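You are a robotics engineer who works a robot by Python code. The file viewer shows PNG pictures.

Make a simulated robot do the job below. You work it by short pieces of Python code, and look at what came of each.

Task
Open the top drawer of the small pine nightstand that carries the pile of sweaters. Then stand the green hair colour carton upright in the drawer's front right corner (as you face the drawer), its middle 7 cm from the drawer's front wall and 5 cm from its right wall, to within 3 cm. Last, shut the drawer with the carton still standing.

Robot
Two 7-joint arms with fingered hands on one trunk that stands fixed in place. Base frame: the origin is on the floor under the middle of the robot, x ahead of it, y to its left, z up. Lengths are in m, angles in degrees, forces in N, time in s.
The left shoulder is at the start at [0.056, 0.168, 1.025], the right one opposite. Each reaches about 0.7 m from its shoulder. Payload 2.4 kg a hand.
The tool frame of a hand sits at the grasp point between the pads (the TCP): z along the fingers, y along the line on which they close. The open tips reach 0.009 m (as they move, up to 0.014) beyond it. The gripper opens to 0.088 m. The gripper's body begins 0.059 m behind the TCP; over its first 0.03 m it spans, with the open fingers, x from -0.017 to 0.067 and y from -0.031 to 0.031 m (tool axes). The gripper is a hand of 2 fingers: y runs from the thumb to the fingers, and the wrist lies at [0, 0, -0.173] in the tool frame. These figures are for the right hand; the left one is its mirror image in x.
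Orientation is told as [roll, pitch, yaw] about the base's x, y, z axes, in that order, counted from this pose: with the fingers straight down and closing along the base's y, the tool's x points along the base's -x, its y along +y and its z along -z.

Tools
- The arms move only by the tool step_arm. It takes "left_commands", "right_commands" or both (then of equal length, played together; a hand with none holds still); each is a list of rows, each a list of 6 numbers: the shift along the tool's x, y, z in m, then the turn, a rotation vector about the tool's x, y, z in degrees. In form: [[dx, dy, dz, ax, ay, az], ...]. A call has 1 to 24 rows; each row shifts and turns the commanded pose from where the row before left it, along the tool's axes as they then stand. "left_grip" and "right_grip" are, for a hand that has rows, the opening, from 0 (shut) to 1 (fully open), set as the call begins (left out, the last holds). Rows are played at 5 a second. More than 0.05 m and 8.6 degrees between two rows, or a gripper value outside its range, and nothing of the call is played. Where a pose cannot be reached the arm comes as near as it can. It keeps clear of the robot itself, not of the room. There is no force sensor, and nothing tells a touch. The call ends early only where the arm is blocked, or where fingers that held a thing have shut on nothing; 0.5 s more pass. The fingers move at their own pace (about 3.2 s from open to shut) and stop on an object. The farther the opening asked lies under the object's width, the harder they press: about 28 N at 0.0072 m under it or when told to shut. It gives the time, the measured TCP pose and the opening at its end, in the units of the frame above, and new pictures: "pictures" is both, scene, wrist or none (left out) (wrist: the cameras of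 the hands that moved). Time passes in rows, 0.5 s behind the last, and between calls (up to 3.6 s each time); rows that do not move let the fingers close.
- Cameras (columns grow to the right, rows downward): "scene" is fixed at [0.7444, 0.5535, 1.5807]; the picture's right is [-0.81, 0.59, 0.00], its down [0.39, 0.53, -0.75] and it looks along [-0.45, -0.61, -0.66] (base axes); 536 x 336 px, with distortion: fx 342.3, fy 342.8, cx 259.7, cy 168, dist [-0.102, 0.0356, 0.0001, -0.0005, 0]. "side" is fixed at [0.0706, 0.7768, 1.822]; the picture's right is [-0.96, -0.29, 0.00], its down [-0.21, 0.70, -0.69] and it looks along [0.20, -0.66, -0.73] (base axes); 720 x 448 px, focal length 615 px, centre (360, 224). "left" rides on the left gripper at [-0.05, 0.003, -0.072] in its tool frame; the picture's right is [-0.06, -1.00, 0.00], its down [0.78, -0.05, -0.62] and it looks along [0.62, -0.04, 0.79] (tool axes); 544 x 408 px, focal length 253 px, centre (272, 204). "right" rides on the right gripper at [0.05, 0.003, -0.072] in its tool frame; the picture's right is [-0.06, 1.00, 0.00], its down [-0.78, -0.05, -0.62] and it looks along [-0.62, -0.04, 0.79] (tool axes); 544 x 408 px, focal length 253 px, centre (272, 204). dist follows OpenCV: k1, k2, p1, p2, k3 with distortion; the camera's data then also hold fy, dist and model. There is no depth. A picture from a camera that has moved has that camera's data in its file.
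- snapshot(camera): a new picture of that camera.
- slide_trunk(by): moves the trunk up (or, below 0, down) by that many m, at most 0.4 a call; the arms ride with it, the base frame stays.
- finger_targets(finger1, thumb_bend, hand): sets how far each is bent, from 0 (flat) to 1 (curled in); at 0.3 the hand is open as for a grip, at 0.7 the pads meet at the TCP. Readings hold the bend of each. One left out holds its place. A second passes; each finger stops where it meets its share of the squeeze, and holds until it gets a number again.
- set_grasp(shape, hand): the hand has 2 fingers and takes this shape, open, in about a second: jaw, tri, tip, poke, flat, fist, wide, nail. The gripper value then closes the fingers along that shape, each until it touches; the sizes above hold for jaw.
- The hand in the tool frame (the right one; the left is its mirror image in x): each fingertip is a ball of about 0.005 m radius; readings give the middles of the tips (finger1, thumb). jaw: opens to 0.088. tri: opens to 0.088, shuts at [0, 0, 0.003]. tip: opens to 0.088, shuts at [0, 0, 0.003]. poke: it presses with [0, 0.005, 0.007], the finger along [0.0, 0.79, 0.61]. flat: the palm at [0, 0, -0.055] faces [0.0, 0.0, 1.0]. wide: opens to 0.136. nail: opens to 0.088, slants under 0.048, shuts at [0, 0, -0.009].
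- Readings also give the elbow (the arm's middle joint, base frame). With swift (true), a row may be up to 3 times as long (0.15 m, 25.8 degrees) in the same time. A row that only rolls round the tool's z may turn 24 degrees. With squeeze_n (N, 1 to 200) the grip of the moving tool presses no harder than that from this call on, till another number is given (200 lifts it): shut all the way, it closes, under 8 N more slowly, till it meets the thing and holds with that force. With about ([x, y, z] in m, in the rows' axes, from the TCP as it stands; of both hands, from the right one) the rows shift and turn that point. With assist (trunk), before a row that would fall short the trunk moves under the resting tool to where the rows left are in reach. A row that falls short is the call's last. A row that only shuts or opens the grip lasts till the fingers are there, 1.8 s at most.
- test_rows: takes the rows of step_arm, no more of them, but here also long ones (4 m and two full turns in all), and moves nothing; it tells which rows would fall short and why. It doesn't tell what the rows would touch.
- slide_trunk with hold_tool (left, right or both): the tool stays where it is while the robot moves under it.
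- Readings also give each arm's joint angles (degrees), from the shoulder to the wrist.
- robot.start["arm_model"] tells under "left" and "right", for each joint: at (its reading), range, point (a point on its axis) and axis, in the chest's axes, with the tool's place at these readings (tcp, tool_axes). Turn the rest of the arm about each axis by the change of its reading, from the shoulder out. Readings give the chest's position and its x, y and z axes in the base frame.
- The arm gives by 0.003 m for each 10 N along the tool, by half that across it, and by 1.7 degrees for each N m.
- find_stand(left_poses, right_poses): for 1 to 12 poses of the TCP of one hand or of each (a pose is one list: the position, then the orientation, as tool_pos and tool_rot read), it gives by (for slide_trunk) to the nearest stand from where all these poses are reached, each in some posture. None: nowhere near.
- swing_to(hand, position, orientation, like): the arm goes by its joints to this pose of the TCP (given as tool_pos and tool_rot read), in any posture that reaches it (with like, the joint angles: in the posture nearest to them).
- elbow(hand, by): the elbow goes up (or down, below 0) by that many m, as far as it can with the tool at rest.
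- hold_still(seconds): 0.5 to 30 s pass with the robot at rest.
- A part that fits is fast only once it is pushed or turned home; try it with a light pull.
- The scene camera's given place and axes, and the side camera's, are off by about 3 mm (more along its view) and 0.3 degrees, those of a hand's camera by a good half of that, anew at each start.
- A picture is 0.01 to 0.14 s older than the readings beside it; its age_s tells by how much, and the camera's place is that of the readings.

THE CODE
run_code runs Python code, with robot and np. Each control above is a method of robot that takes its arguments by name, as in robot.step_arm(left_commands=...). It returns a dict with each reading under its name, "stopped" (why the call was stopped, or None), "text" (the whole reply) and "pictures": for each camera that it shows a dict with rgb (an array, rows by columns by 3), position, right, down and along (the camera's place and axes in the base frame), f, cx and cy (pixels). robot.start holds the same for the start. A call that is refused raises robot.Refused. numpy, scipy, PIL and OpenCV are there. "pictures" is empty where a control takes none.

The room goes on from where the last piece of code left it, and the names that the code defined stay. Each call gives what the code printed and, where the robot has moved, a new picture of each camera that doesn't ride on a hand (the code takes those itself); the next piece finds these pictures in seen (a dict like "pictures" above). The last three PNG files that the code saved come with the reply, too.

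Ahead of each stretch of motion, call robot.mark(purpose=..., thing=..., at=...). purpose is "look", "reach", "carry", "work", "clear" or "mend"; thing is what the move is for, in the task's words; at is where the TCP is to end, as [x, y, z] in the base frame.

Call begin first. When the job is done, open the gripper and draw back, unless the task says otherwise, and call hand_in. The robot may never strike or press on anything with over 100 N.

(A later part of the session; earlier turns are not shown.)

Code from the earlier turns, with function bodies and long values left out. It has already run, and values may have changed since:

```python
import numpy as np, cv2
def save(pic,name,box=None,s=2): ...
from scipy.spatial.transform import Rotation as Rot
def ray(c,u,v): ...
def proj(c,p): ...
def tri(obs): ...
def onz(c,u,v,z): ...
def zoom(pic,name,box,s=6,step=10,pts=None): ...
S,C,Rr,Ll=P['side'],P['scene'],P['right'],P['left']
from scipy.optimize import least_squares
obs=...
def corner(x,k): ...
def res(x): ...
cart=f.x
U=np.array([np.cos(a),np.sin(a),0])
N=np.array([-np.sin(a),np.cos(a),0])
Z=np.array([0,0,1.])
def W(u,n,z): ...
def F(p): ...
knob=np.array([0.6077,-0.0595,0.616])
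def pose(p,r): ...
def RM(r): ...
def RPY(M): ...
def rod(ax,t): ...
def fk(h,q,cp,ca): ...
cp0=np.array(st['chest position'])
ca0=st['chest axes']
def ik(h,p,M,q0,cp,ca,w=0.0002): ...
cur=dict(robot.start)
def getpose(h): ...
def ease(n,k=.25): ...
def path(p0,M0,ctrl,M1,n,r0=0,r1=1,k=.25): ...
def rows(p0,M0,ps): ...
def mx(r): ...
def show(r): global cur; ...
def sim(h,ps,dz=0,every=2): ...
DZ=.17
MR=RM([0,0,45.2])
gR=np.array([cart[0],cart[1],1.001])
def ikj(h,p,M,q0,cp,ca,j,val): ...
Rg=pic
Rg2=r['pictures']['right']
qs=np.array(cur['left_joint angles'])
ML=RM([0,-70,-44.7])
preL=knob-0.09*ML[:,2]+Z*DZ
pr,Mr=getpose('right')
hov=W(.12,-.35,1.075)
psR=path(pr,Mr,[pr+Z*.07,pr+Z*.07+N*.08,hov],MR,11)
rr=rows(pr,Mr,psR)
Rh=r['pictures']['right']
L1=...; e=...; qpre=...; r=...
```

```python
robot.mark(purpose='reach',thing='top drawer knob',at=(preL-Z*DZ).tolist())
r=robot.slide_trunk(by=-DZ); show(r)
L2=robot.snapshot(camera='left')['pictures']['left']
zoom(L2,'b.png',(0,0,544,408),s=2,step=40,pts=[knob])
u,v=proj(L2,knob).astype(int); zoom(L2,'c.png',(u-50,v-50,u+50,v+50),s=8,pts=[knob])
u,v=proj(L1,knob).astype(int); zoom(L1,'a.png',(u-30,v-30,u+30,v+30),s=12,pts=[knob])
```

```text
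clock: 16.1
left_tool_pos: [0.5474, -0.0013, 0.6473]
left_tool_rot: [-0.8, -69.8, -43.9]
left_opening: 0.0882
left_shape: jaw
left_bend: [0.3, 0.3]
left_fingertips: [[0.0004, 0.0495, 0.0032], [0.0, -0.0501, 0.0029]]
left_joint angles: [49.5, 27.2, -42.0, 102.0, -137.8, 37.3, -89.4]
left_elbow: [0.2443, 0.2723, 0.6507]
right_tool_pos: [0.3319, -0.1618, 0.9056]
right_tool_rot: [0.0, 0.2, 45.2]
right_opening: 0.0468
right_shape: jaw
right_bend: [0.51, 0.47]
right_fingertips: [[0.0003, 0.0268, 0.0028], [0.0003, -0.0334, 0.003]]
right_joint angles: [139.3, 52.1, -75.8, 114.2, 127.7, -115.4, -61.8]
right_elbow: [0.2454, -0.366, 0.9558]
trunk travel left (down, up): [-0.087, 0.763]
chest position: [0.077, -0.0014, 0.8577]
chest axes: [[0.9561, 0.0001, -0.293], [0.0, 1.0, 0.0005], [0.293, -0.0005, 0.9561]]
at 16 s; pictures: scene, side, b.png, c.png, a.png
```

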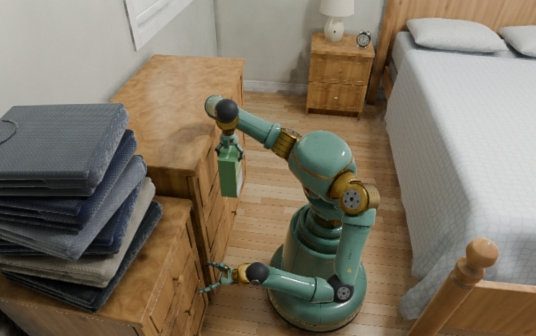

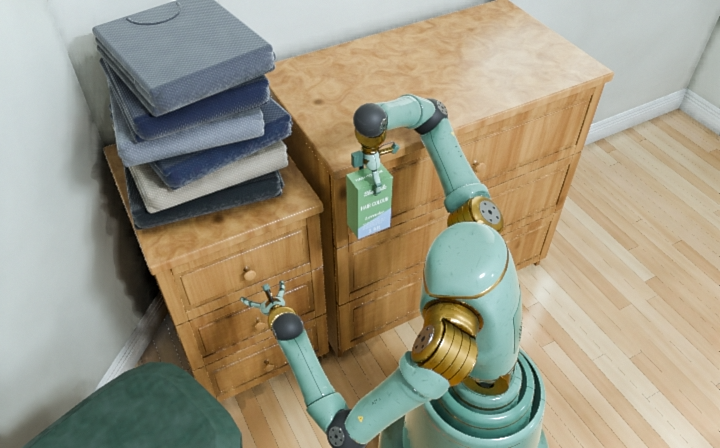

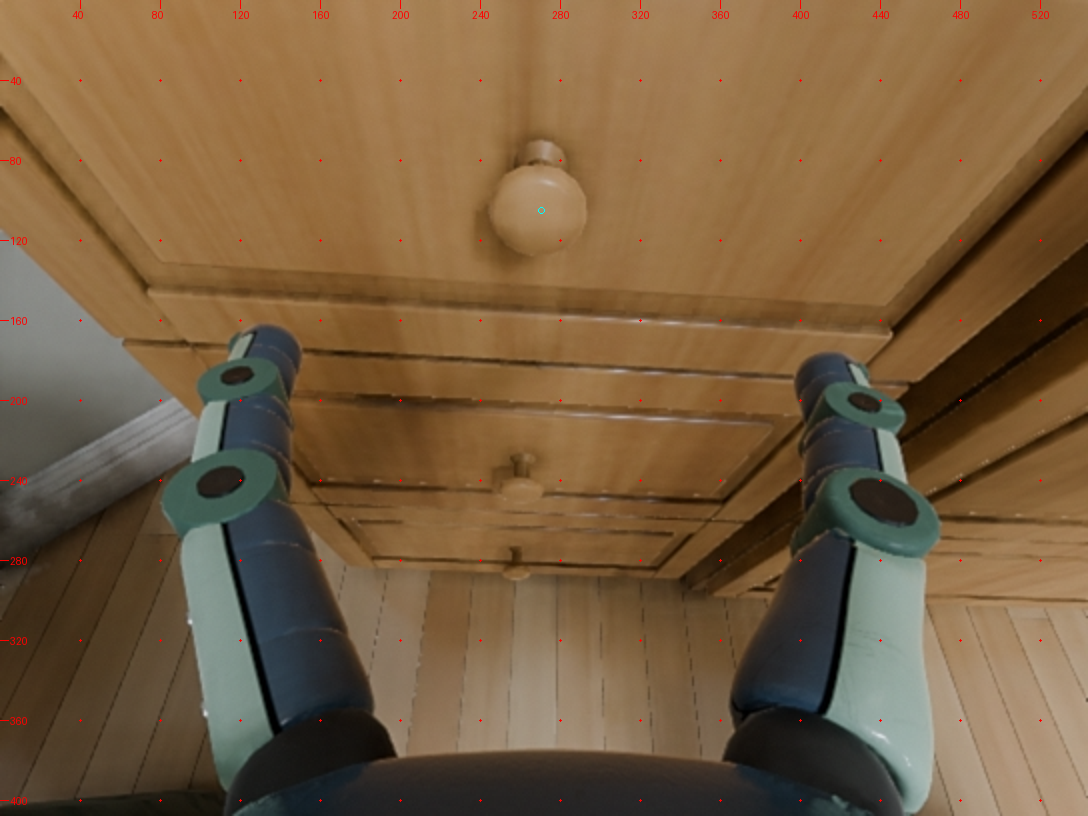

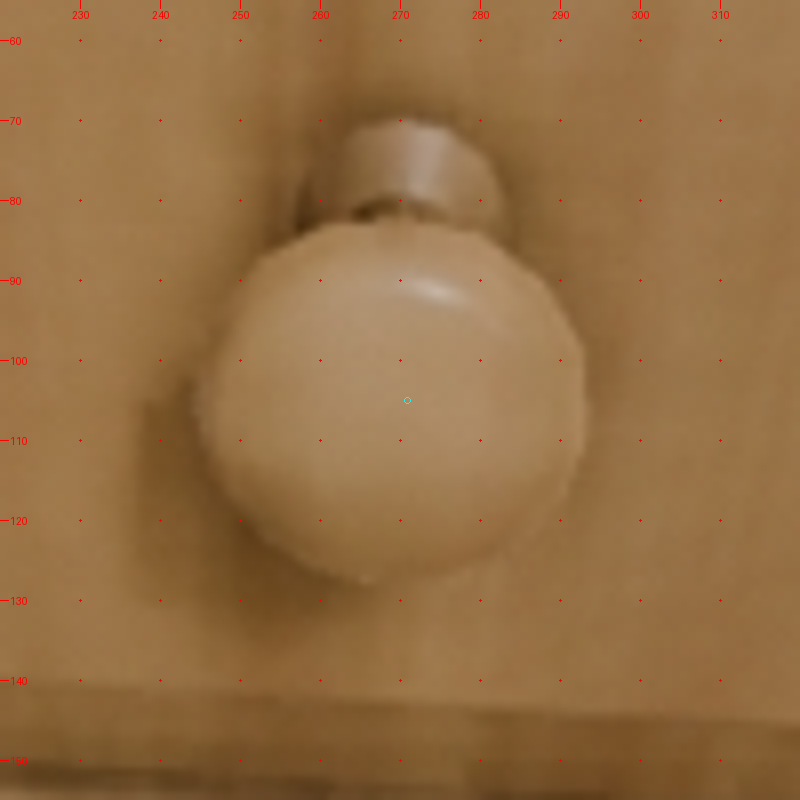

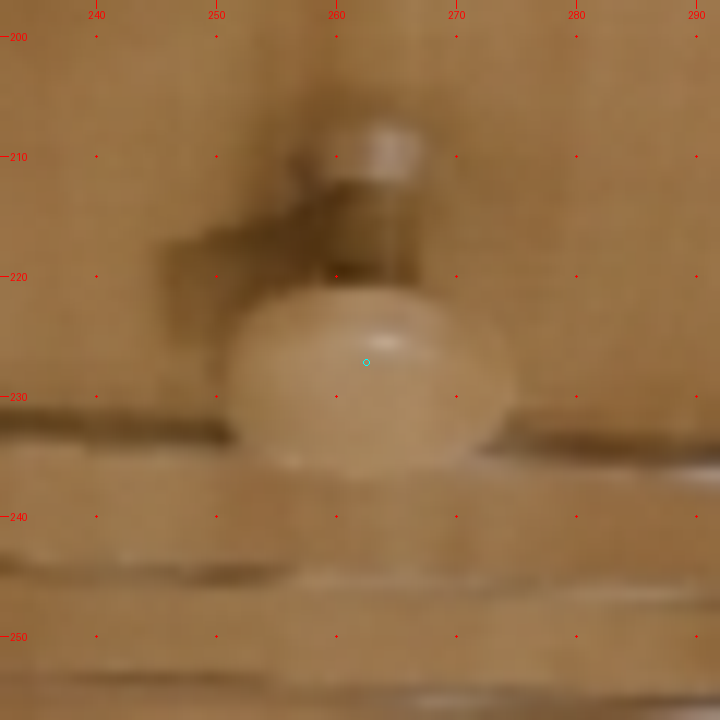

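```python
k2,e=tri([(L1,262.9,228.8),(L2,268.9,104.9)]); print(F(k2),e,F(knob))
print('dia',49/253.3*((k2-L2['position'])@L2['along']))
for nm,o in dict(panelBR=[(L1,387,240),(L2,446,166.5)],gapR=[(L2,454,191.5),(L1,385,250)]).items():
    p,e=tri(o);print(nm,F(p),e)
for c,pp,z in [(L2,[(62,169.5),(454,191.5)],.509),(L2,[(74,144),(446,166.5)],.535),(L1,[(0,139),(516,169)],.735)]:
    A,B=[F(onz(c,*p,z)) for p in pp]; print(A,B,np.degrees(np.arctan2(A[1]-B[1],A[0]-B[0])))
A,B=F(onz(S,151,268,.76)),F(onz(S,322.5,204,.76)); print(A,B,np.degrees(np.arctan2(A[1]-B[1],A[0]-B[0])))
pl,Ml=getpose('left'); gL=k2-0.004*N
ps1=path(pl,Ml,[gL],ML,7); ps2=path(gL,ML,[gL+.21*N],ML,14)
sim('left',ps1+ps2,every=3)
print(robot.test_rows(left_commands=rows(pl,Ml,ps1+ps2))['text'])
pr,Mr=getpose('right'); tgt=W(.26,-.375,.665)
psR=path(pr,Mr,[tgt+Z*.25,tgt+Z*.25,tgt+Z*.25,tgt],MR,16); sim('right',psR,every=3)
print(robot.test_rows(right_commands=rows(pr,Mr,psR))['text'])
```

```text
[ 0.3856 -0.4704  0.6186] [array([-0.8, -0. ]), array([1.5, 0.1])] [ 0.3852 -0.4738  0.616 ]
dia 0.029758740682189103
panelBR [ 0.1893 -0.5118  0.5229] [array([-4.1, -2.8]), array([6.9, 3.6])]
gapR [ 0.1815 -0.497   0.5056] [array([ 0., -0.]), array([-0.,  0.])]
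[ 0.5869 -0.495   0.509 ] [ 0.1848 -0.4945  0.509 ] -0.08384409000861028
[ 0.5647 -0.5058  0.535 ] [ 0.2072 -0.5053  0.535 ] -0.09102693607955091
[ 0.5916 -0.4803  0.735 ] [ 0.1763 -0.4791  0.735 ] -0.165127090388516
[ 0.5969 -0.4878  0.76  ] [ 0.1731 -0.4876  0.76  ] -0.02984624112630551
0 [ 0.3842 -0.3946  0.6457] [  50.   26.  -43.  100. -138.   37.  -90.] 0.0 0.0 elb [0.2478 0.269  0.6543]
3 [ 0.385  -0.4402  0.6302] [  56.   18.  -46.   86. -136.   32.  -94.] 0.0 0.0 elb [0.2722 0.2327 0.6598]
6 [ 0.3856 -0.4744  0.6186] [  60.   12.  -49.   73. -132.   27. -100.] 0.0 0.0 elb [0.2909 0.204  0.6707]
9 [ 0.3856 -0.4489  0.6186] [  56.   17.  -47.   81. -135.   29.  -97.] 0.0 0.0 elb [0.2756 0.2249 0.6604]
12 [ 0.3856 -0.3893  0.6186] [  48.   27.  -44.   97. -137.   32.  -93.] 0.0 0.0 elb [0.2382 0.2714 0.6484]
15 [ 0.3856 -0.3297  0.6186] [  39.   37.  -40.  110. -136.   31.  -91.] 0.0 0.0 elb [0.1981 0.3167 0.6519]
18 [ 0.3856 -0.2758  0.6186] [  31.   48.  -36.  118. -134.   26.  -90.] 0.0 0.0 elb [0.1601 0.3569 0.6703]
20 [ 0.3856 -0.2644  0.6186] [  29.   50.  -35.  120. -133.   25.  -89.] 0.0 0.0 elb [0.1521 0.3651 0.6763]
every row is in reach
left fingertips at the last pose, as now bent (base frame): [[0.496, 0.122, 0.617], [0.426, 0.052, 0.616]]
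0 [ 0.1223 -0.3504  0.9059] [ 139.   51.  -76.  113.  127. -115.  -62.] 0.0 0.0 elb [ 0.25   -0.3627  0.9592]
3 [ 0.1796 -0.3607  0.9096] [ 137.   41.  -79.  101.  121. -114.  -66.] 0.0 0.0 elb [ 0.2818 -0.3253  0.9688]
6 [ 0.2563 -0.3743  0.8829] [ 132.   29.  -83.   86.  112. -110.  -73.] 0.0 0.0 elb [ 0.3173 -0.2749  0.9625]
9 [ 0.2599 -0.375   0.7896] [122.  33. -88.  98. 104. -99. -69.] 0.0 0.0 elb [ 0.3252 -0.2926  0.9184]
12 [ 0.26  -0.375  0.7  ] [113.  35. -93. 103.  95. -89. -67.] 0.0 0.0 elb [ 0.3294 -0.2995  0.876 ]
15 [ 0.26  -0.375  0.665] [109.  35. -96. 103.  91. -85. -67.] 0.0 0.0 elb [ 0.3306 -0.2993  0.8592]
every row is in reach
right fingertips at the last pose, as now bent (base frame): [[0.432, -0.06, 0.662], [0.475, -0.102, 0.662]]
at 16 s; pictures: scene, side
```

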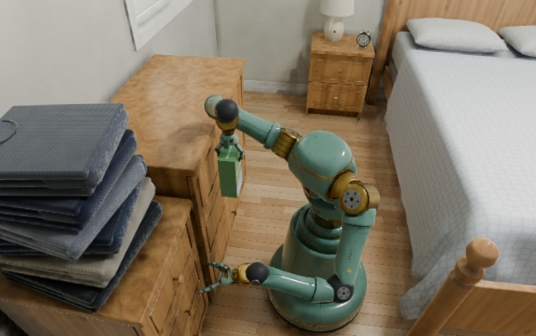

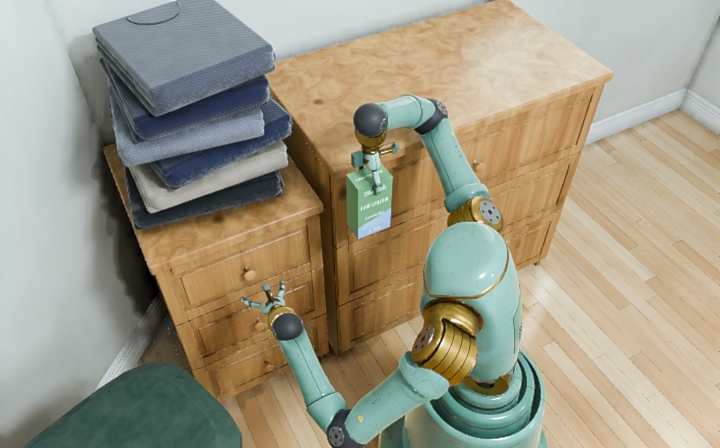

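```python
kn=W(.386,-.471,.618)
gL=kn+0.004*ML[:,2]
pl,Ml=getpose('left'); rl=rows(pl,Ml,path(pl,Ml,[gL],ML,7)); print(mx(rl))
robot.mark(purpose='reach',thing='top drawer knob',at=gL.tolist())
r=robot.step_arm(left_commands=rl,left_grip=.6,pictures='wrist'); show(r); print(F(r['left_tool_pos']),F(gL))
L3=r['pictures']['left']
pl,Ml=getpose('left')
zoom(L3,'b.png',(120,80,420,320),s=4,step=20,pts=[kn,pl]+[pl+Ml@np.array(t) for t in r['left_fingertips']])
```

```text
(np.float64(0.0171), np.float64(0.06))
clock: 17.9
left_tool_pos: [0.6098, -0.0579, 0.6162]
left_tool_rot: [0.7, -70.1, -45.4]
left_opening: 0.0523
left_shape: jaw
left_bend: [0.46, 0.47]
left_fingertips: [[-0.0004, 0.0309, 0.003], [0.0006, -0.0315, 0.0038]]
left_joint angles: [60.3, 12.8, -49.4, 73.6, -132.3, 26.5, -99.4]
left_elbow: [0.2908, 0.2095, 0.6707]
right_tool_pos: [0.3319, -0.1621, 0.9054]
right_tool_rot: [0.0, 0.2, 45.2]
right_opening: 0.0468
right_shape: jaw
right_bend: [0.51, 0.47]
right_fingertips: [[0.0003, 0.0268, 0.0028], [0.0003, -0.0334, 0.003]]
right_joint angles: [139.3, 52.1, -75.8, 114.3, 127.7, -115.3, -61.7]
right_elbow: [0.2454, -0.366, 0.9558]
left joints allow a turn about the tool's z of: [140.0, -320.0]
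trunk travel left (down, up): [-0.087, 0.763]
chest position: [0.0773, -0.0016, 0.8577]
chest axes: [[0.956, 0.0003, -0.2933], [0.0, 1.0, 0.0009], [0.2933, -0.0008, 0.956]]
[ 0.3878 -0.4742  0.6162] [ 0.386  -0.4748  0.6166]
at 18 s; pictures: scene, side, b.png
```

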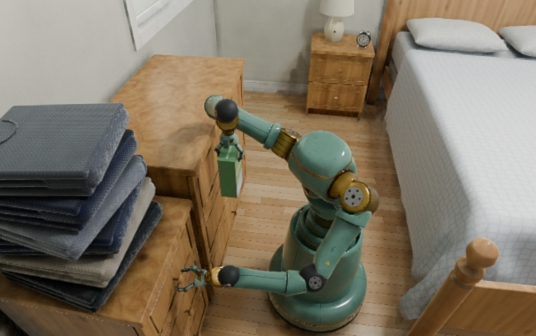

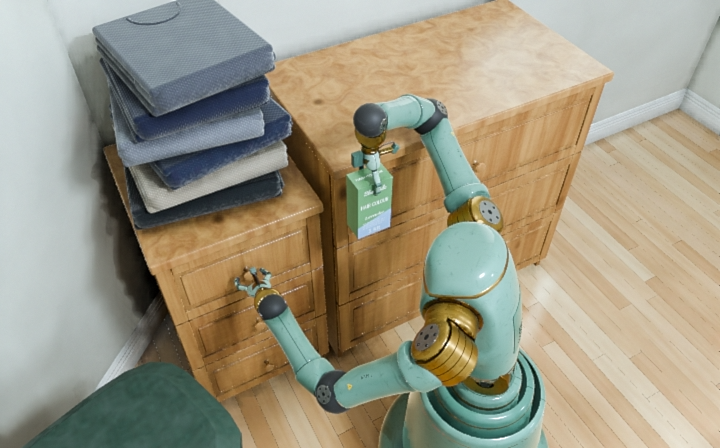

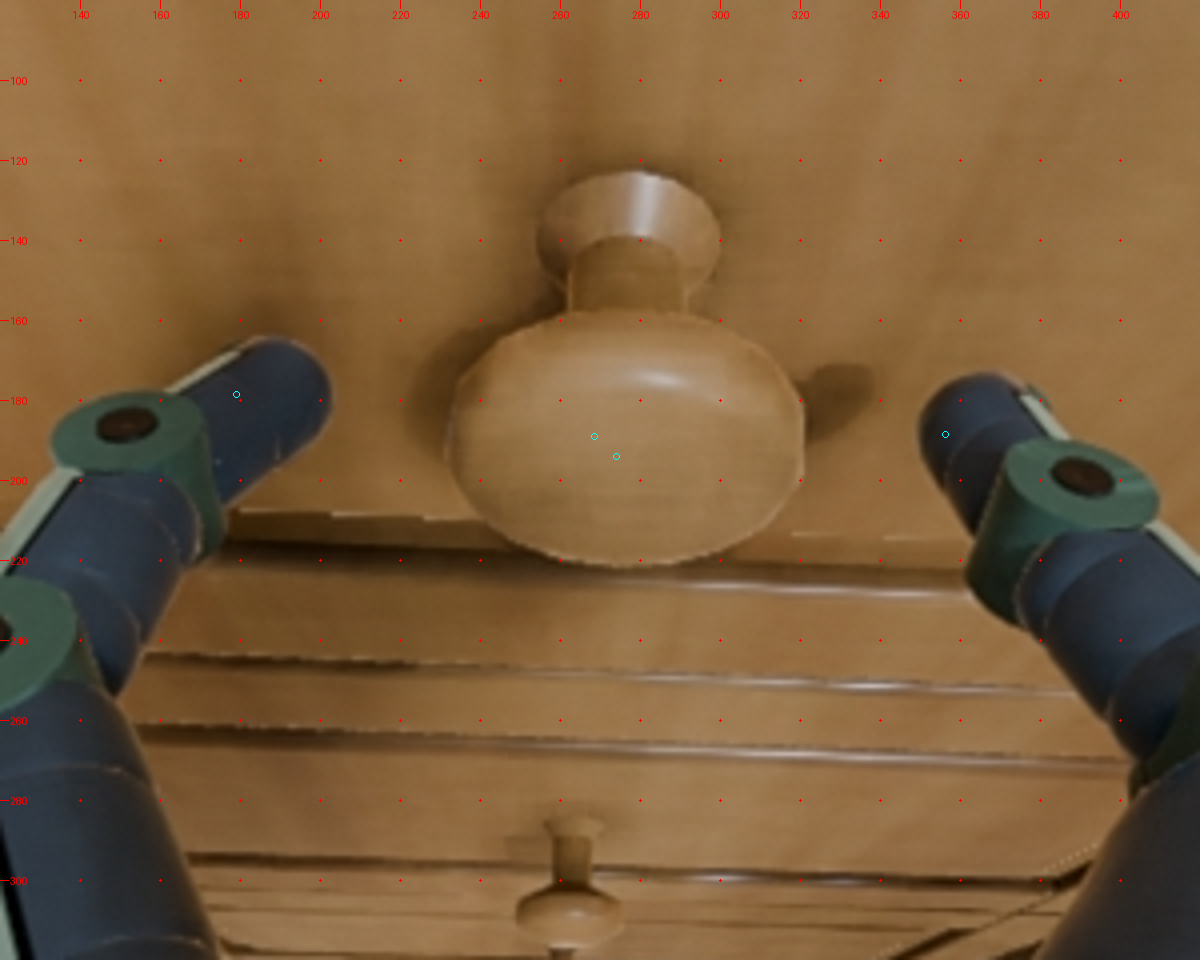

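```python
k3,e=tri([(L1,262.9,228.8),(L2,268.9,104.9),(L3,276.5,189)]); print(F(k3),e,Ml.T@(k3-pl))
d=np.array([-.001,-.0026,.0035])
robot.mark(purpose='reach',thing='top drawer knob',at=(pl+Ml@d).tolist())
r=robot.step_arm(left_commands=[d.tolist()+[0,0,0]]+[[0]*6]*5,left_grip=0.0,squeeze_n=28,pictures='wrist'); show(r); print(F(r['left_tool_pos']))
L4=r['pictures']['left']; pl,Ml=getpose('left')
zoom(L4,'b.png',(120,80,420,320),s=4,step=20,pts=[pl]+[pl+Ml@np.array(t) for t in r['left_fingertips']])
```

```text
[ 0.3855 -0.4713  0.6184] [array([-0.7, -0.7]), array([ 1.6, -0.7]), array([-0.7,  3.5])] [-0.0011 -0.0023 -0.0034]
clock: 19.6
left_tool_pos: [0.6095, -0.0624, 0.6149]
left_tool_rot: [0.6, -70.1, -45.5]
left_opening: 0.0208
left_shape: jaw
left_bend: [0.57, 0.63]
left_fingertips: [[0.0005, 0.0192, 0.004], [0.0003, -0.0124, 0.0022]]
left_joint angles: [60.4, 11.8, -49.4, 72.8, -133.1, 26.4, -99.2]
left_elbow: [0.2895, 0.2025, 0.6713]
right_tool_pos: [0.332, -0.1623, 0.9053]
right_tool_rot: [0.2, 0.1, 45.4]
right_opening: 0.0468
right_shape: jaw
right_bend: [0.51, 0.47]
right_fingertips: [[0.0003, 0.0268, 0.0028], [0.0003, -0.0334, 0.003]]
right_joint angles: [139.3, 52.1, -75.8, 114.3, 127.7, -115.3, -61.7]
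right_elbow: [0.2454, -0.366, 0.9558]
left joints allow a turn about the tool's z of: [140.0, -320.0]
trunk travel left (down, up): [-0.087, 0.763]
chest position: [0.0774, -0.0018, 0.8577]
chest axes: [[0.956, 0.0002, -0.2934], [0.0001, 1.0, 0.001], [0.2934, -0.001, 0.956]]
[ 0.3844 -0.4771  0.6149]
at 20 s; pictures: scene, side, b.png
```

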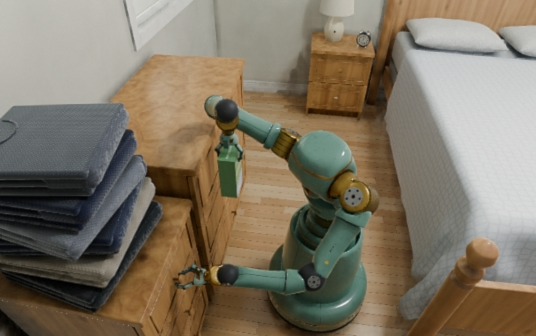

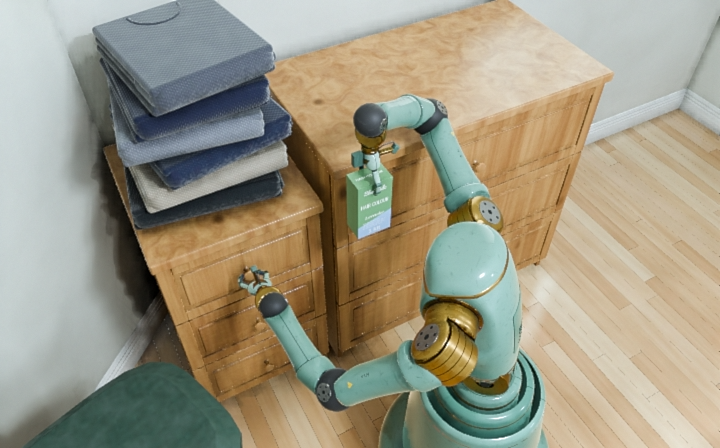

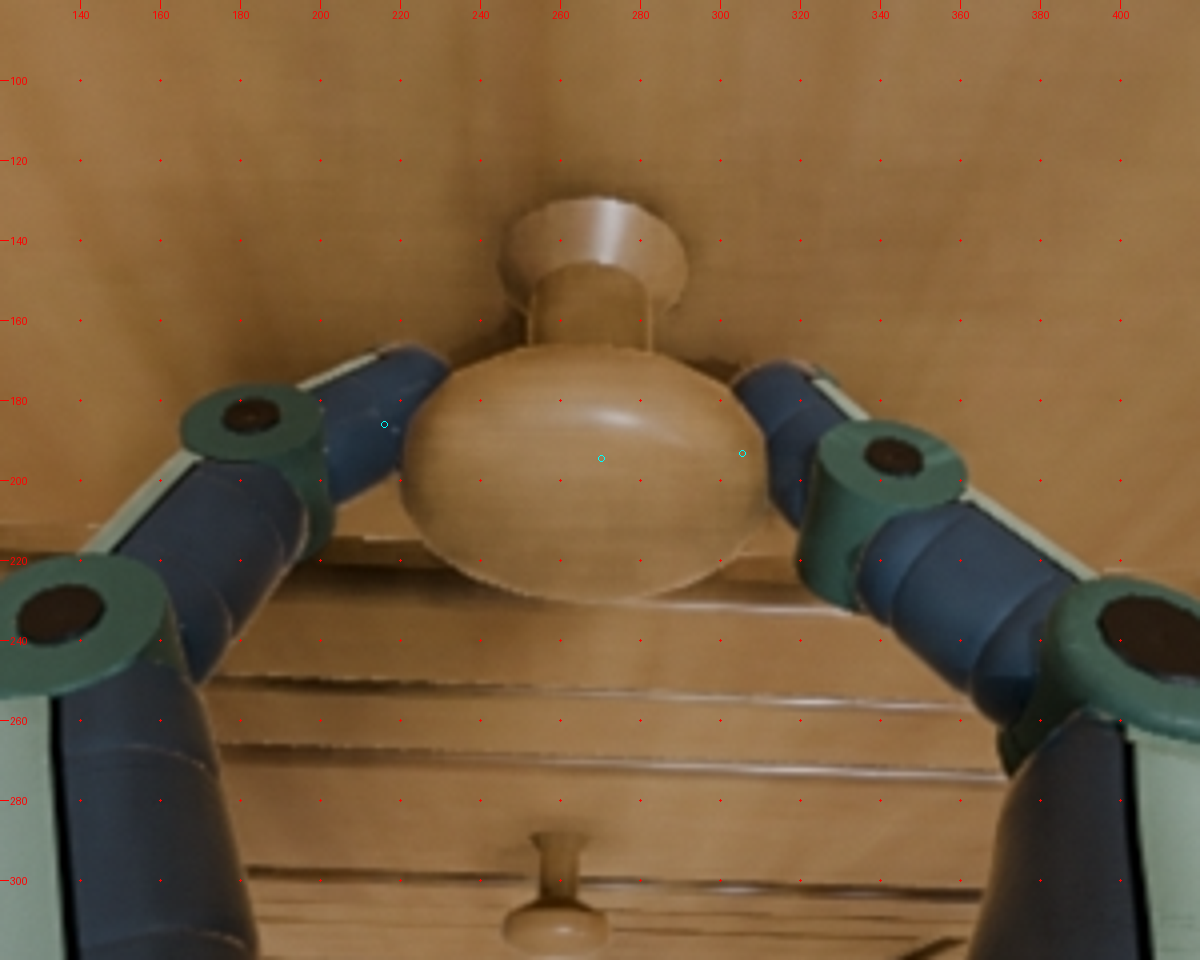

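```python
print('back corner',F(onz(S,104,149,.76)))
pl0,Ml0=getpose('left'); a2=np.radians(45.2); Np=np.array([-np.sin(a2),np.cos(a2),0])
end=pl0+.205*Np
rl_pull=rows(pl0,Ml0,path(pl0,Ml0,[end],Ml0,15,k=.3)); print(mx(rl_pull))
robot.mark(purpose='work',thing='top drawer of the nightstand',at=end.tolist())
r=robot.step_arm(left_commands=rl_pull,pictures='wrist'); show(r); print(F(r['left_tool_pos']))
L5=r['pictures']['left']; save(L5,'a.png')
```

```text
back corner [ 0.5961 -0.9547  0.76  ]
(np.float64(0.0194), np.float64(0.0))
clock: 22.9
left_tool_pos: [0.4668, 0.0784, 0.6124]
left_tool_rot: [0.4, -69.8, -44.7]
left_opening: 0.0172
left_shape: jaw
left_bend: [0.69, 0.65]
left_fingertips: [[-0.0002, 0.0093, -0.0006], [0.0, -0.0062, -0.0009]]
left_joint angles: [29.3, 47.5, -35.8, 119.0, -136.1, 26.0, -88.6]
left_elbow: [0.1553, 0.3566, 0.6676]
right_tool_pos: [0.3324, -0.1618, 0.9051]
right_tool_rot: [0.2, 0.1, 45.4]
right_opening: 0.0468
right_shape: jaw
right_bend: [0.51, 0.47]
right_fingertips: [[0.0003, 0.0268, 0.0028], [0.0003, -0.0334, 0.003]]
right_joint angles: [139.3, 52.1, -75.7, 114.4, 127.7, -115.4, -61.7]
right_elbow: [0.2454, -0.366, 0.9558]
left joints allow a turn about the tool's z of: [120.0, -240.0]
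trunk travel left (down, up): [-0.087, 0.763]
chest position: [0.077, -0.0011, 0.8568]
chest axes: [[0.9558, 0.0002, -0.2941], [-0.0001, 1.0, 0.0006], [0.2941, -0.0005, 0.9558]]
[ 0.3841 -0.2767  0.6124]
at 23 s; pictures: scene, side, a.png
```

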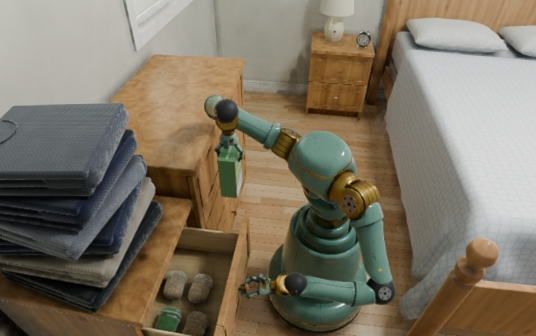

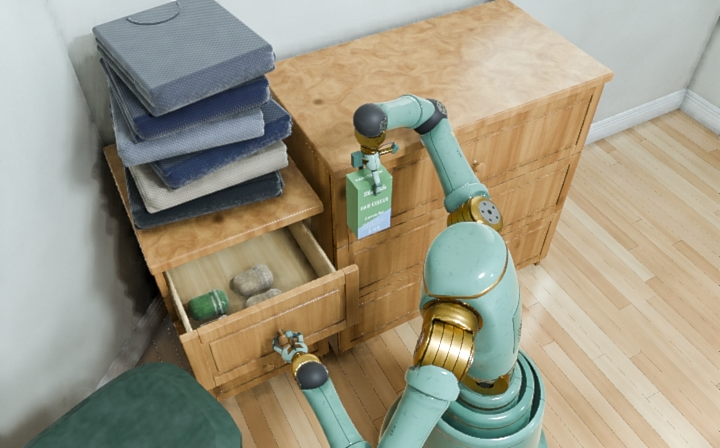

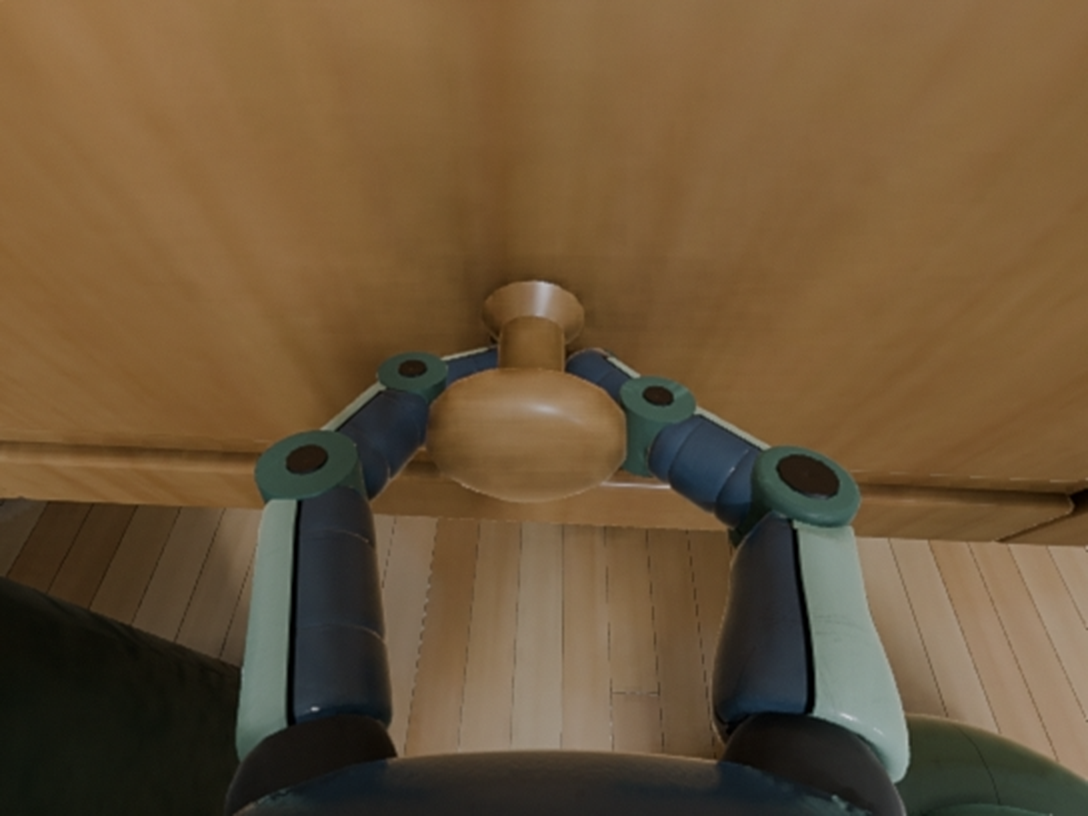

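```python
S2,C2=seen['side'],seen['scene']
def avg(cam,n=6):
    ps=[robot.snapshot(camera=cam)['pictures'][cam] for _ in range(n)]
    p=dict(ps[-1]); p['rgb']=np.mean([q['rgb'] for q in ps],axis=0).round().astype(np.uint8); return p
def gam(p,g=.6):
    q=dict(p); q['rgb']=(255*(p['rgb']/255.)**g).astype(np.uint8); return q
S2=avg('side'); C2=avg('scene'); R2=avg('right',2)
zoom(gam(S2,.8),'a.png',(150,200,370,400),s=6)
zoom(gam(C2),'b.png',(135,205,265,336),s=9)
zoom(gam(R2,.8),'c.png',(0,0,544,408),s=2,step=40)
```

```text
at 23 s; pictures: a.png, b.png, c.png
```

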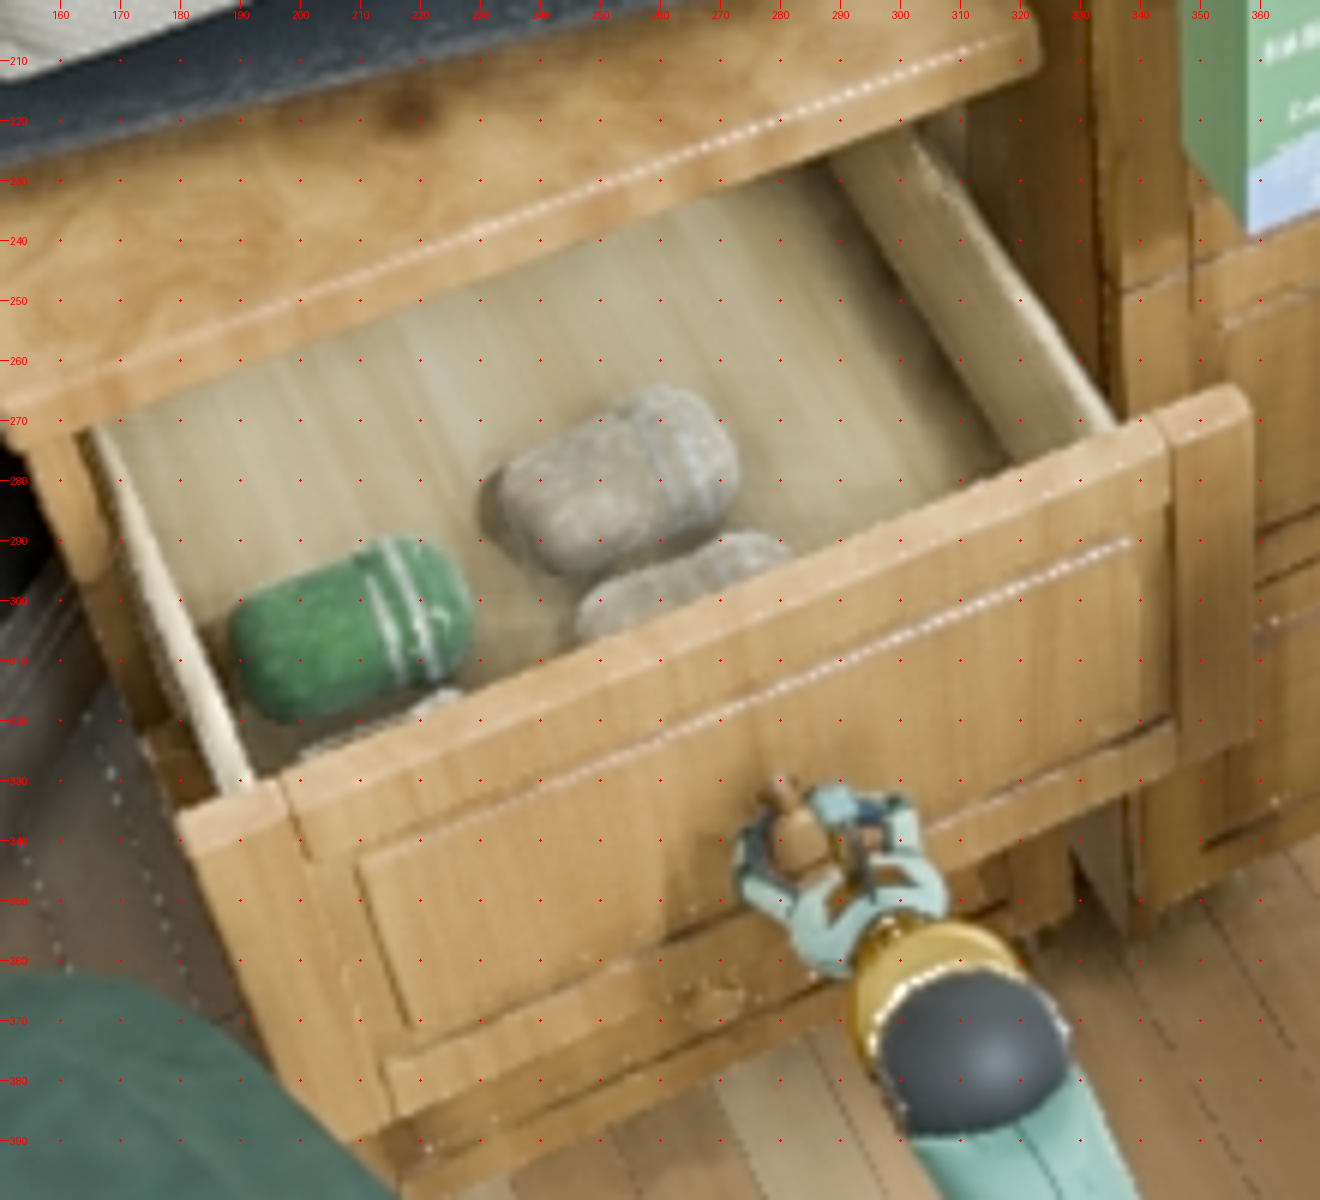

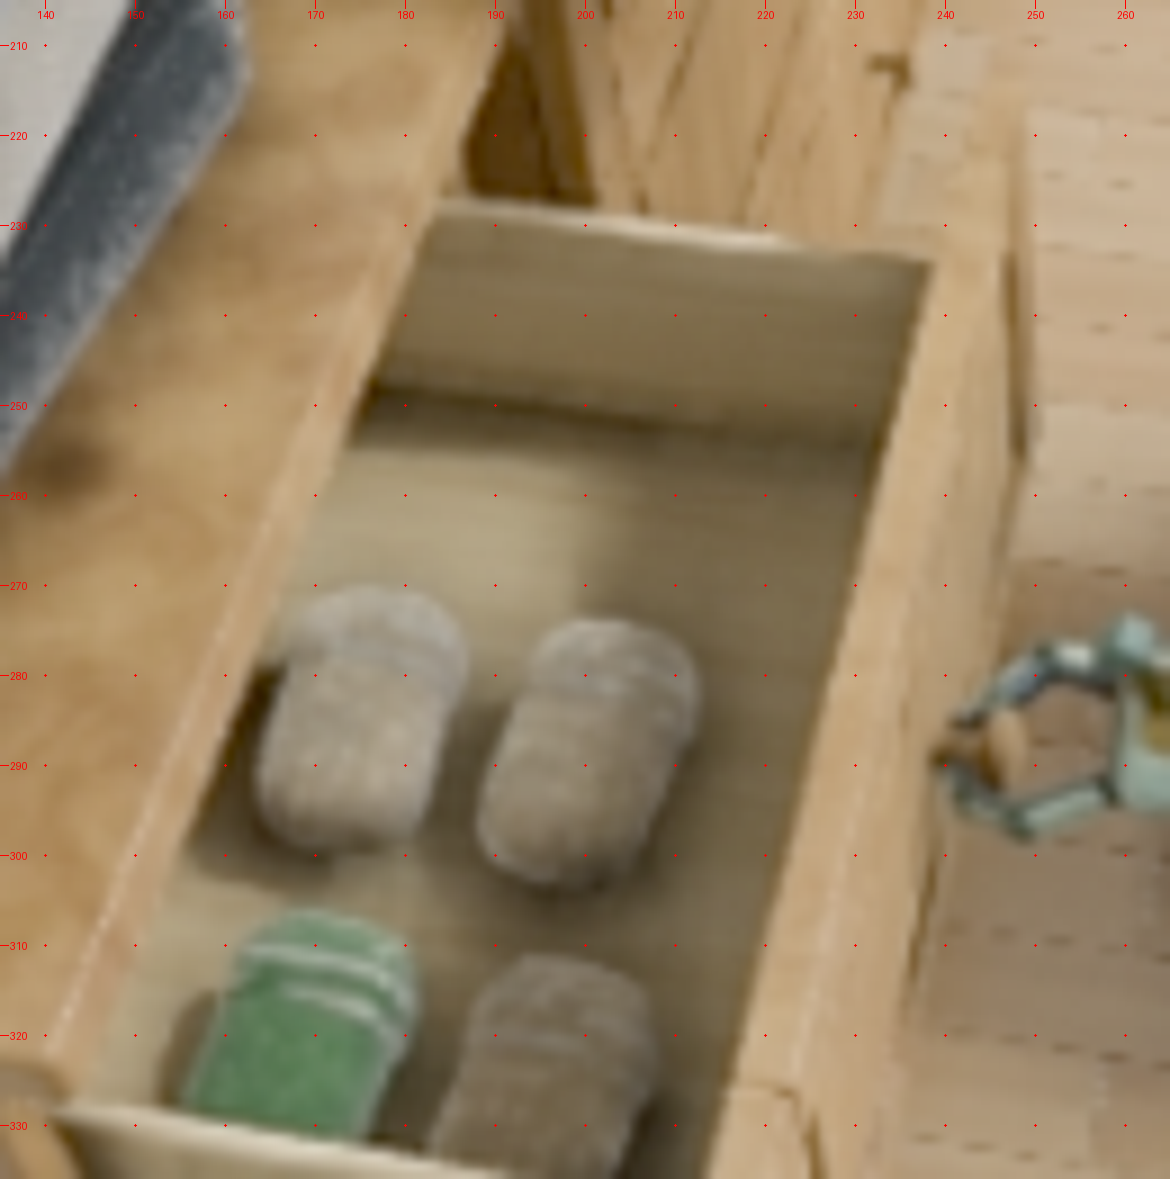

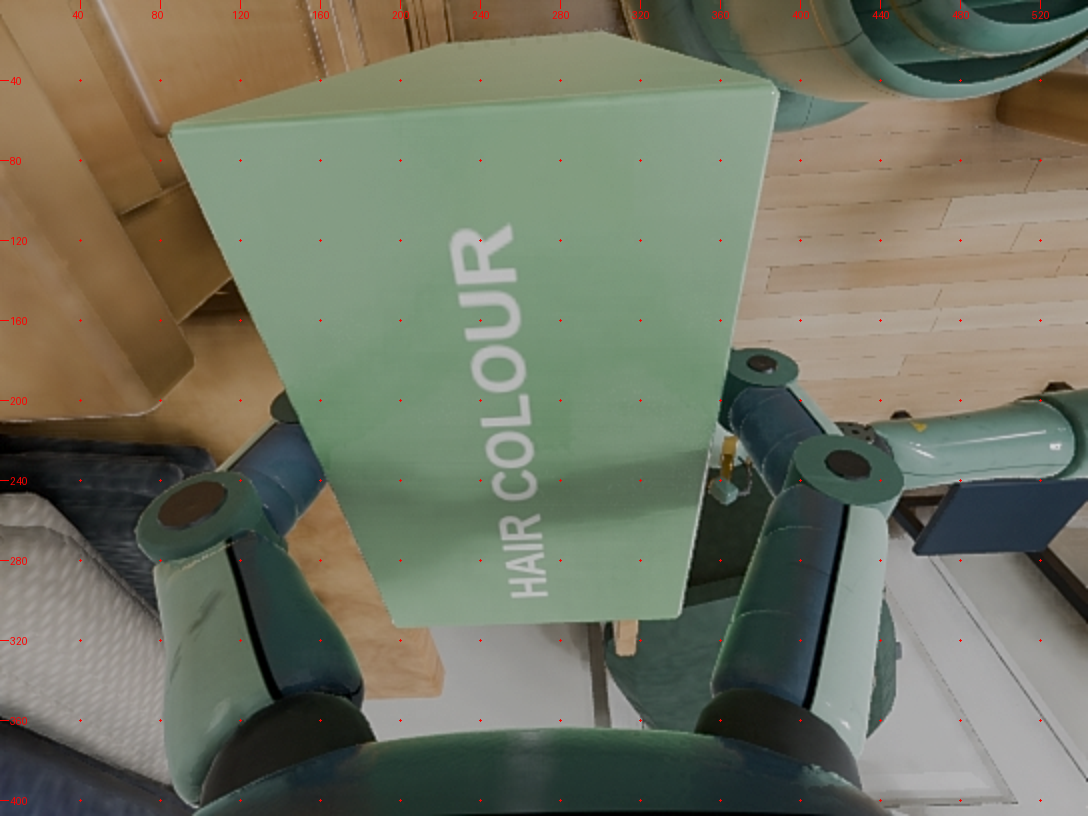

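```python
# correct fixed cameras by a small rotation using points known from the wrist cameras
ko,e=tri([(S2,283.5,340),(C2,247,288)]); print('knob open raw',F(ko),e)
o,d=ray(L5,263.5,217); kopen=o+d*0.0298*253.3/100.5*1.015; print('knob open wrist',F(kopen))
def fix(c,obs):
    def mk(x):
        q=dict(c); Rm=Rot.from_rotvec(np.radians(x[:3])).as_matrix()
        for k in('right','down','along'): q[k]=Rm@c[k]
        q['position']=c['position']+x[3:]; return q
    f=least_squares(lambda x:np.r_[np.concatenate([(proj(mk(x),p)-[u,v])/.5 for p,u,v in obs]),x[:3]/.3,x[3:]/.003],np.zeros(6))
    print(f.x,(f.fun[:-6]*.5).round(1)); return mk(f.x)
oS=[(k3,250,275)]+[(corner(cart,k),u,v) for c,k,u,v in obs if c is S]
oC=[(k3,181,279)]+[(corner(cart,k),u,v) for c,k,u,v in obs if c is C]
Sf=fix(S2,oS+[oS[0]]*3); Cf=fix(C2,oC+[oC[0]]*3)
ko,e=tri([(Sf,283.5,340),(Cf,247,288)]); print('knob open',F(ko),e)
def line(dirv,obs):
    A=[];b=[]
    for c,u,v in obs:
        o,d=ray(c,u,v); n=np.cross(d,dirv); n/=np.linalg.norm(n); A.append(n); b.append(n@o)
    A.append(dirv); b.append(0); p=np.linalg.lstsq(np.array(A),np.array(b),rcond=None)[0]
    return F(p),(np.array(A)@p-b)[:-1].round(4)
print('right top inner',line(N,[(Sf,318,250),(Sf,331,270),(Cf,200,230.3),(Cf,220,232.7),(Cf,236,234.2)]))
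print('right floor',line(N,[(Sf,300,247),(Sf,315,271),(Cf,180,248),(Cf,200,250.5),(Cf,220,253)]))
print('left top inner',line(N,[(Sf,170,279),(Sf,190,325),(Cf,150,327.7),(Cf,180,333)]))
print('left top outer',line(N,[(Sf,167.5,280),(Sf,186,325),(Cf,150,330.5),(Cf,175,335)]))
print('front top inner',line(U,[(Sf,200,327.2),(Sf,270,298),(Sf,330,273.3),(Cf,238,236),(Cf,227,280),(Cf,216.5,322)]))
print('front top outer',line(U,[(Sf,200,333),(Sf,300,290.5),(Sf,340,273.5),(Cf,230.5,285),(Cf,224,315)]))
for z in(.55,.56): print('sock end',F(onz(Cf,204,274,z)),F(onz(Cf,177,270,z)))
p,e=tri([(Sf,253,280),(Cf,175,285)]);print('sock mid',F(p),e)
```

```text
knob open raw [ 0.3914 -0.257   0.6286] [array([-0.4,  0.9]), array([-0.3, -0.7])]
knob open wrist [ 0.385  -0.2622  0.6161]
[ 0.1039  0.1883  0.0751  0.0006 -0.0015 -0.003 ] [ 0.1 -0.1  0.   0.4 -0.5  0.   0.1 -0.  -0.2 -0.1  0.1 -0.1  0.1 -0.1
  0.1 -0.1]
[-0.0948  0.0623  0.176  -0.0007 -0.003  -0.0019] [ 0.1 -0.2  0.4  0.2 -0.4  0.2 -0.1  0.3 -0.3 -0.2  0.1  0.  -0.1  0.1
  0.   0.2  0.1 -0.2  0.1 -0.2  0.1 -0.2]
knob open [ 0.387  -0.2593  0.6203] [array([ 0.3, -0.7]), array([0.2, 0.5])]
right top inner (array([ 0.2133, -0.    ,  0.653 ]), array([ 0.    , -0.    , -0.0008, -0.0004,  0.0012]))
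right floor (array([0.2107, 0.    , 0.527 ]), array([ 0.    , -0.    , -0.0008,  0.0001,  0.0007]))
left top inner (array([0.5643, 0.    , 0.6515]), array([-0.0008,  0.0009,  0.    , -0.    ]))
left top outer (array([0.5713, 0.    , 0.6502]), array([ 0.    , -0.    ,  0.0001, -0.0001]))
front top inner (array([-0.    , -0.3073,  0.7212]), array([ 0.0001, -0.0002,  0.0001,  0.0006, -0.    , -0.0006]))
front top outer (array([ 0.    , -0.2934,  0.7231]), array([ 0.0012, -0.0003, -0.0009, -0.0007,  0.0007]))
sock end [ 0.3174 -0.4229  0.55  ] [ 0.3173 -0.5194  0.55  ]
sock end [ 0.3233 -0.4202  0.56  ] [ 0.3231 -0.5157  0.56  ]
sock mid [ 0.3726 -0.5084  0.5483] [array([-0.,  0.]), array([-0., -0.])]
at 23 s; pictures: none, as the robot has not moved
```

```python
pr,Mr=getpose('right')
tg=W(.265+.002,-.377+.003,.660)
ab=tg+Z*.14
psR=path(pr,Mr,[ab+Z*.11,ab+Z*.10,ab],MR,11); rr=rows(pr,Mr,psR); print(mx(rr))
for p,M in psR: print(F(p))
t=robot.test_rows(right_commands=rr)['text']; print(t); assert t.startswith('every')
robot.mark(purpose='carry',thing='green hair colour carton',at=tg.tolist())
r=robot.step_arm(right_commands=rr,pictures='wrist'); show(r); print(F(r['right_tool_pos']),F(r['left_tool_pos']))
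R3=r['pictures']['right']
def upd(c,cam,n=4): q=dict(c); q['rgb']=avg(cam,n)['rgb']; return q
def cpts():
    p,M=getpose('right'); c=F(p)+[-.0024,-.003,-.133]
    return [W(c[0]+i*.042,c[1]+j*.0268,c[2]+k*.1534) for i in(-1,1) for j in(-1,1) for k in(0,1)]
dp=[W(.212,n,z) for n in np.arange(-.307,-.5,-.03) for z in(.527,.652)]+[W(u,-.307,.722) for u in np.arange(.185,.59,.04)]
S3=upd(Sf,'side'); C3=upd(Cf,'scene')
zoom(gam(S3,.8),'a.png',(240,170,380,340),s=6,pts=cpts()+dp)
zoom(gam(C3),'b.png',(150,170,265,310),s=7,pts=cpts()+dp)
zoom(gam(R3,.8),'c.png',(0,0,544,408),s=2,step=40,pts=cpts()+dp)
```

```text
(np.float64(0.0279), np.float64(0.04))
[ 0.1238 -0.3509  0.9053]
[ 0.1388 -0.3533  0.9057]
[ 0.1638 -0.3573  0.9061]
[ 0.1914 -0.3618  0.9056]
[ 0.2188 -0.3662  0.9031]
[ 0.2448 -0.3704  0.8944]
[ 0.2614 -0.3731  0.873 ]
[ 0.2661 -0.3739  0.8456]
[ 0.2669 -0.374   0.8203]
[ 0.267  -0.374   0.8051]
[ 0.267 -0.374  0.8  ]
every row is in reach
right fingertips at the last pose, as now bent (base frame): [[0.436, -0.055, 0.797], [0.478, -0.098, 0.798]]
clock: 26.2
left_tool_pos: [0.4666, 0.0787, 0.6125]
left_tool_rot: [0.4, -69.8, -44.7]
left_opening: 0.0172
left_shape: jaw
left_bend: [0.69, 0.65]
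left_fingertips: [[-0.0002, 0.0093, -0.0006], [0.0, -0.0062, -0.0009]]
left_joint angles: [29.2, 47.5, -35.8, 119.0, -136.1, 25.9, -88.6]
left_elbow: [0.1543, 0.3568, 0.6674]
right_tool_pos: [0.4535, -0.0759, 0.7986]
right_tool_rot: [-0.1, -0.3, 45.2]
right_opening: 0.0468
right_shape: jaw
right_bend: [0.51, 0.47]
right_fingertips: [[0.0003, 0.0268, 0.0028], [0.0003, -0.0334, 0.003]]
right_joint angles: [130.9, 31.8, -96.8, 96.3, 110.4, -93.6, -71.3]
right_elbow: [0.3141, -0.286, 0.9511]
right joints allow a turn about the tool's z of: [270.0, -100.0]
trunk travel left (down, up): [-0.087, 0.763]
chest position: [0.0772, -0.0007, 0.8572]
chest axes: [[0.9558, 0.0, -0.2941], [0.0, 1.0, 0.0001], [0.2941, -0.0002, 0.9558]]
[ 0.265  -0.3757  0.7986] [ 0.3841 -0.2763  0.6125]
at 26 s; pictures: scene, side, a.png, b.png, c.png
```

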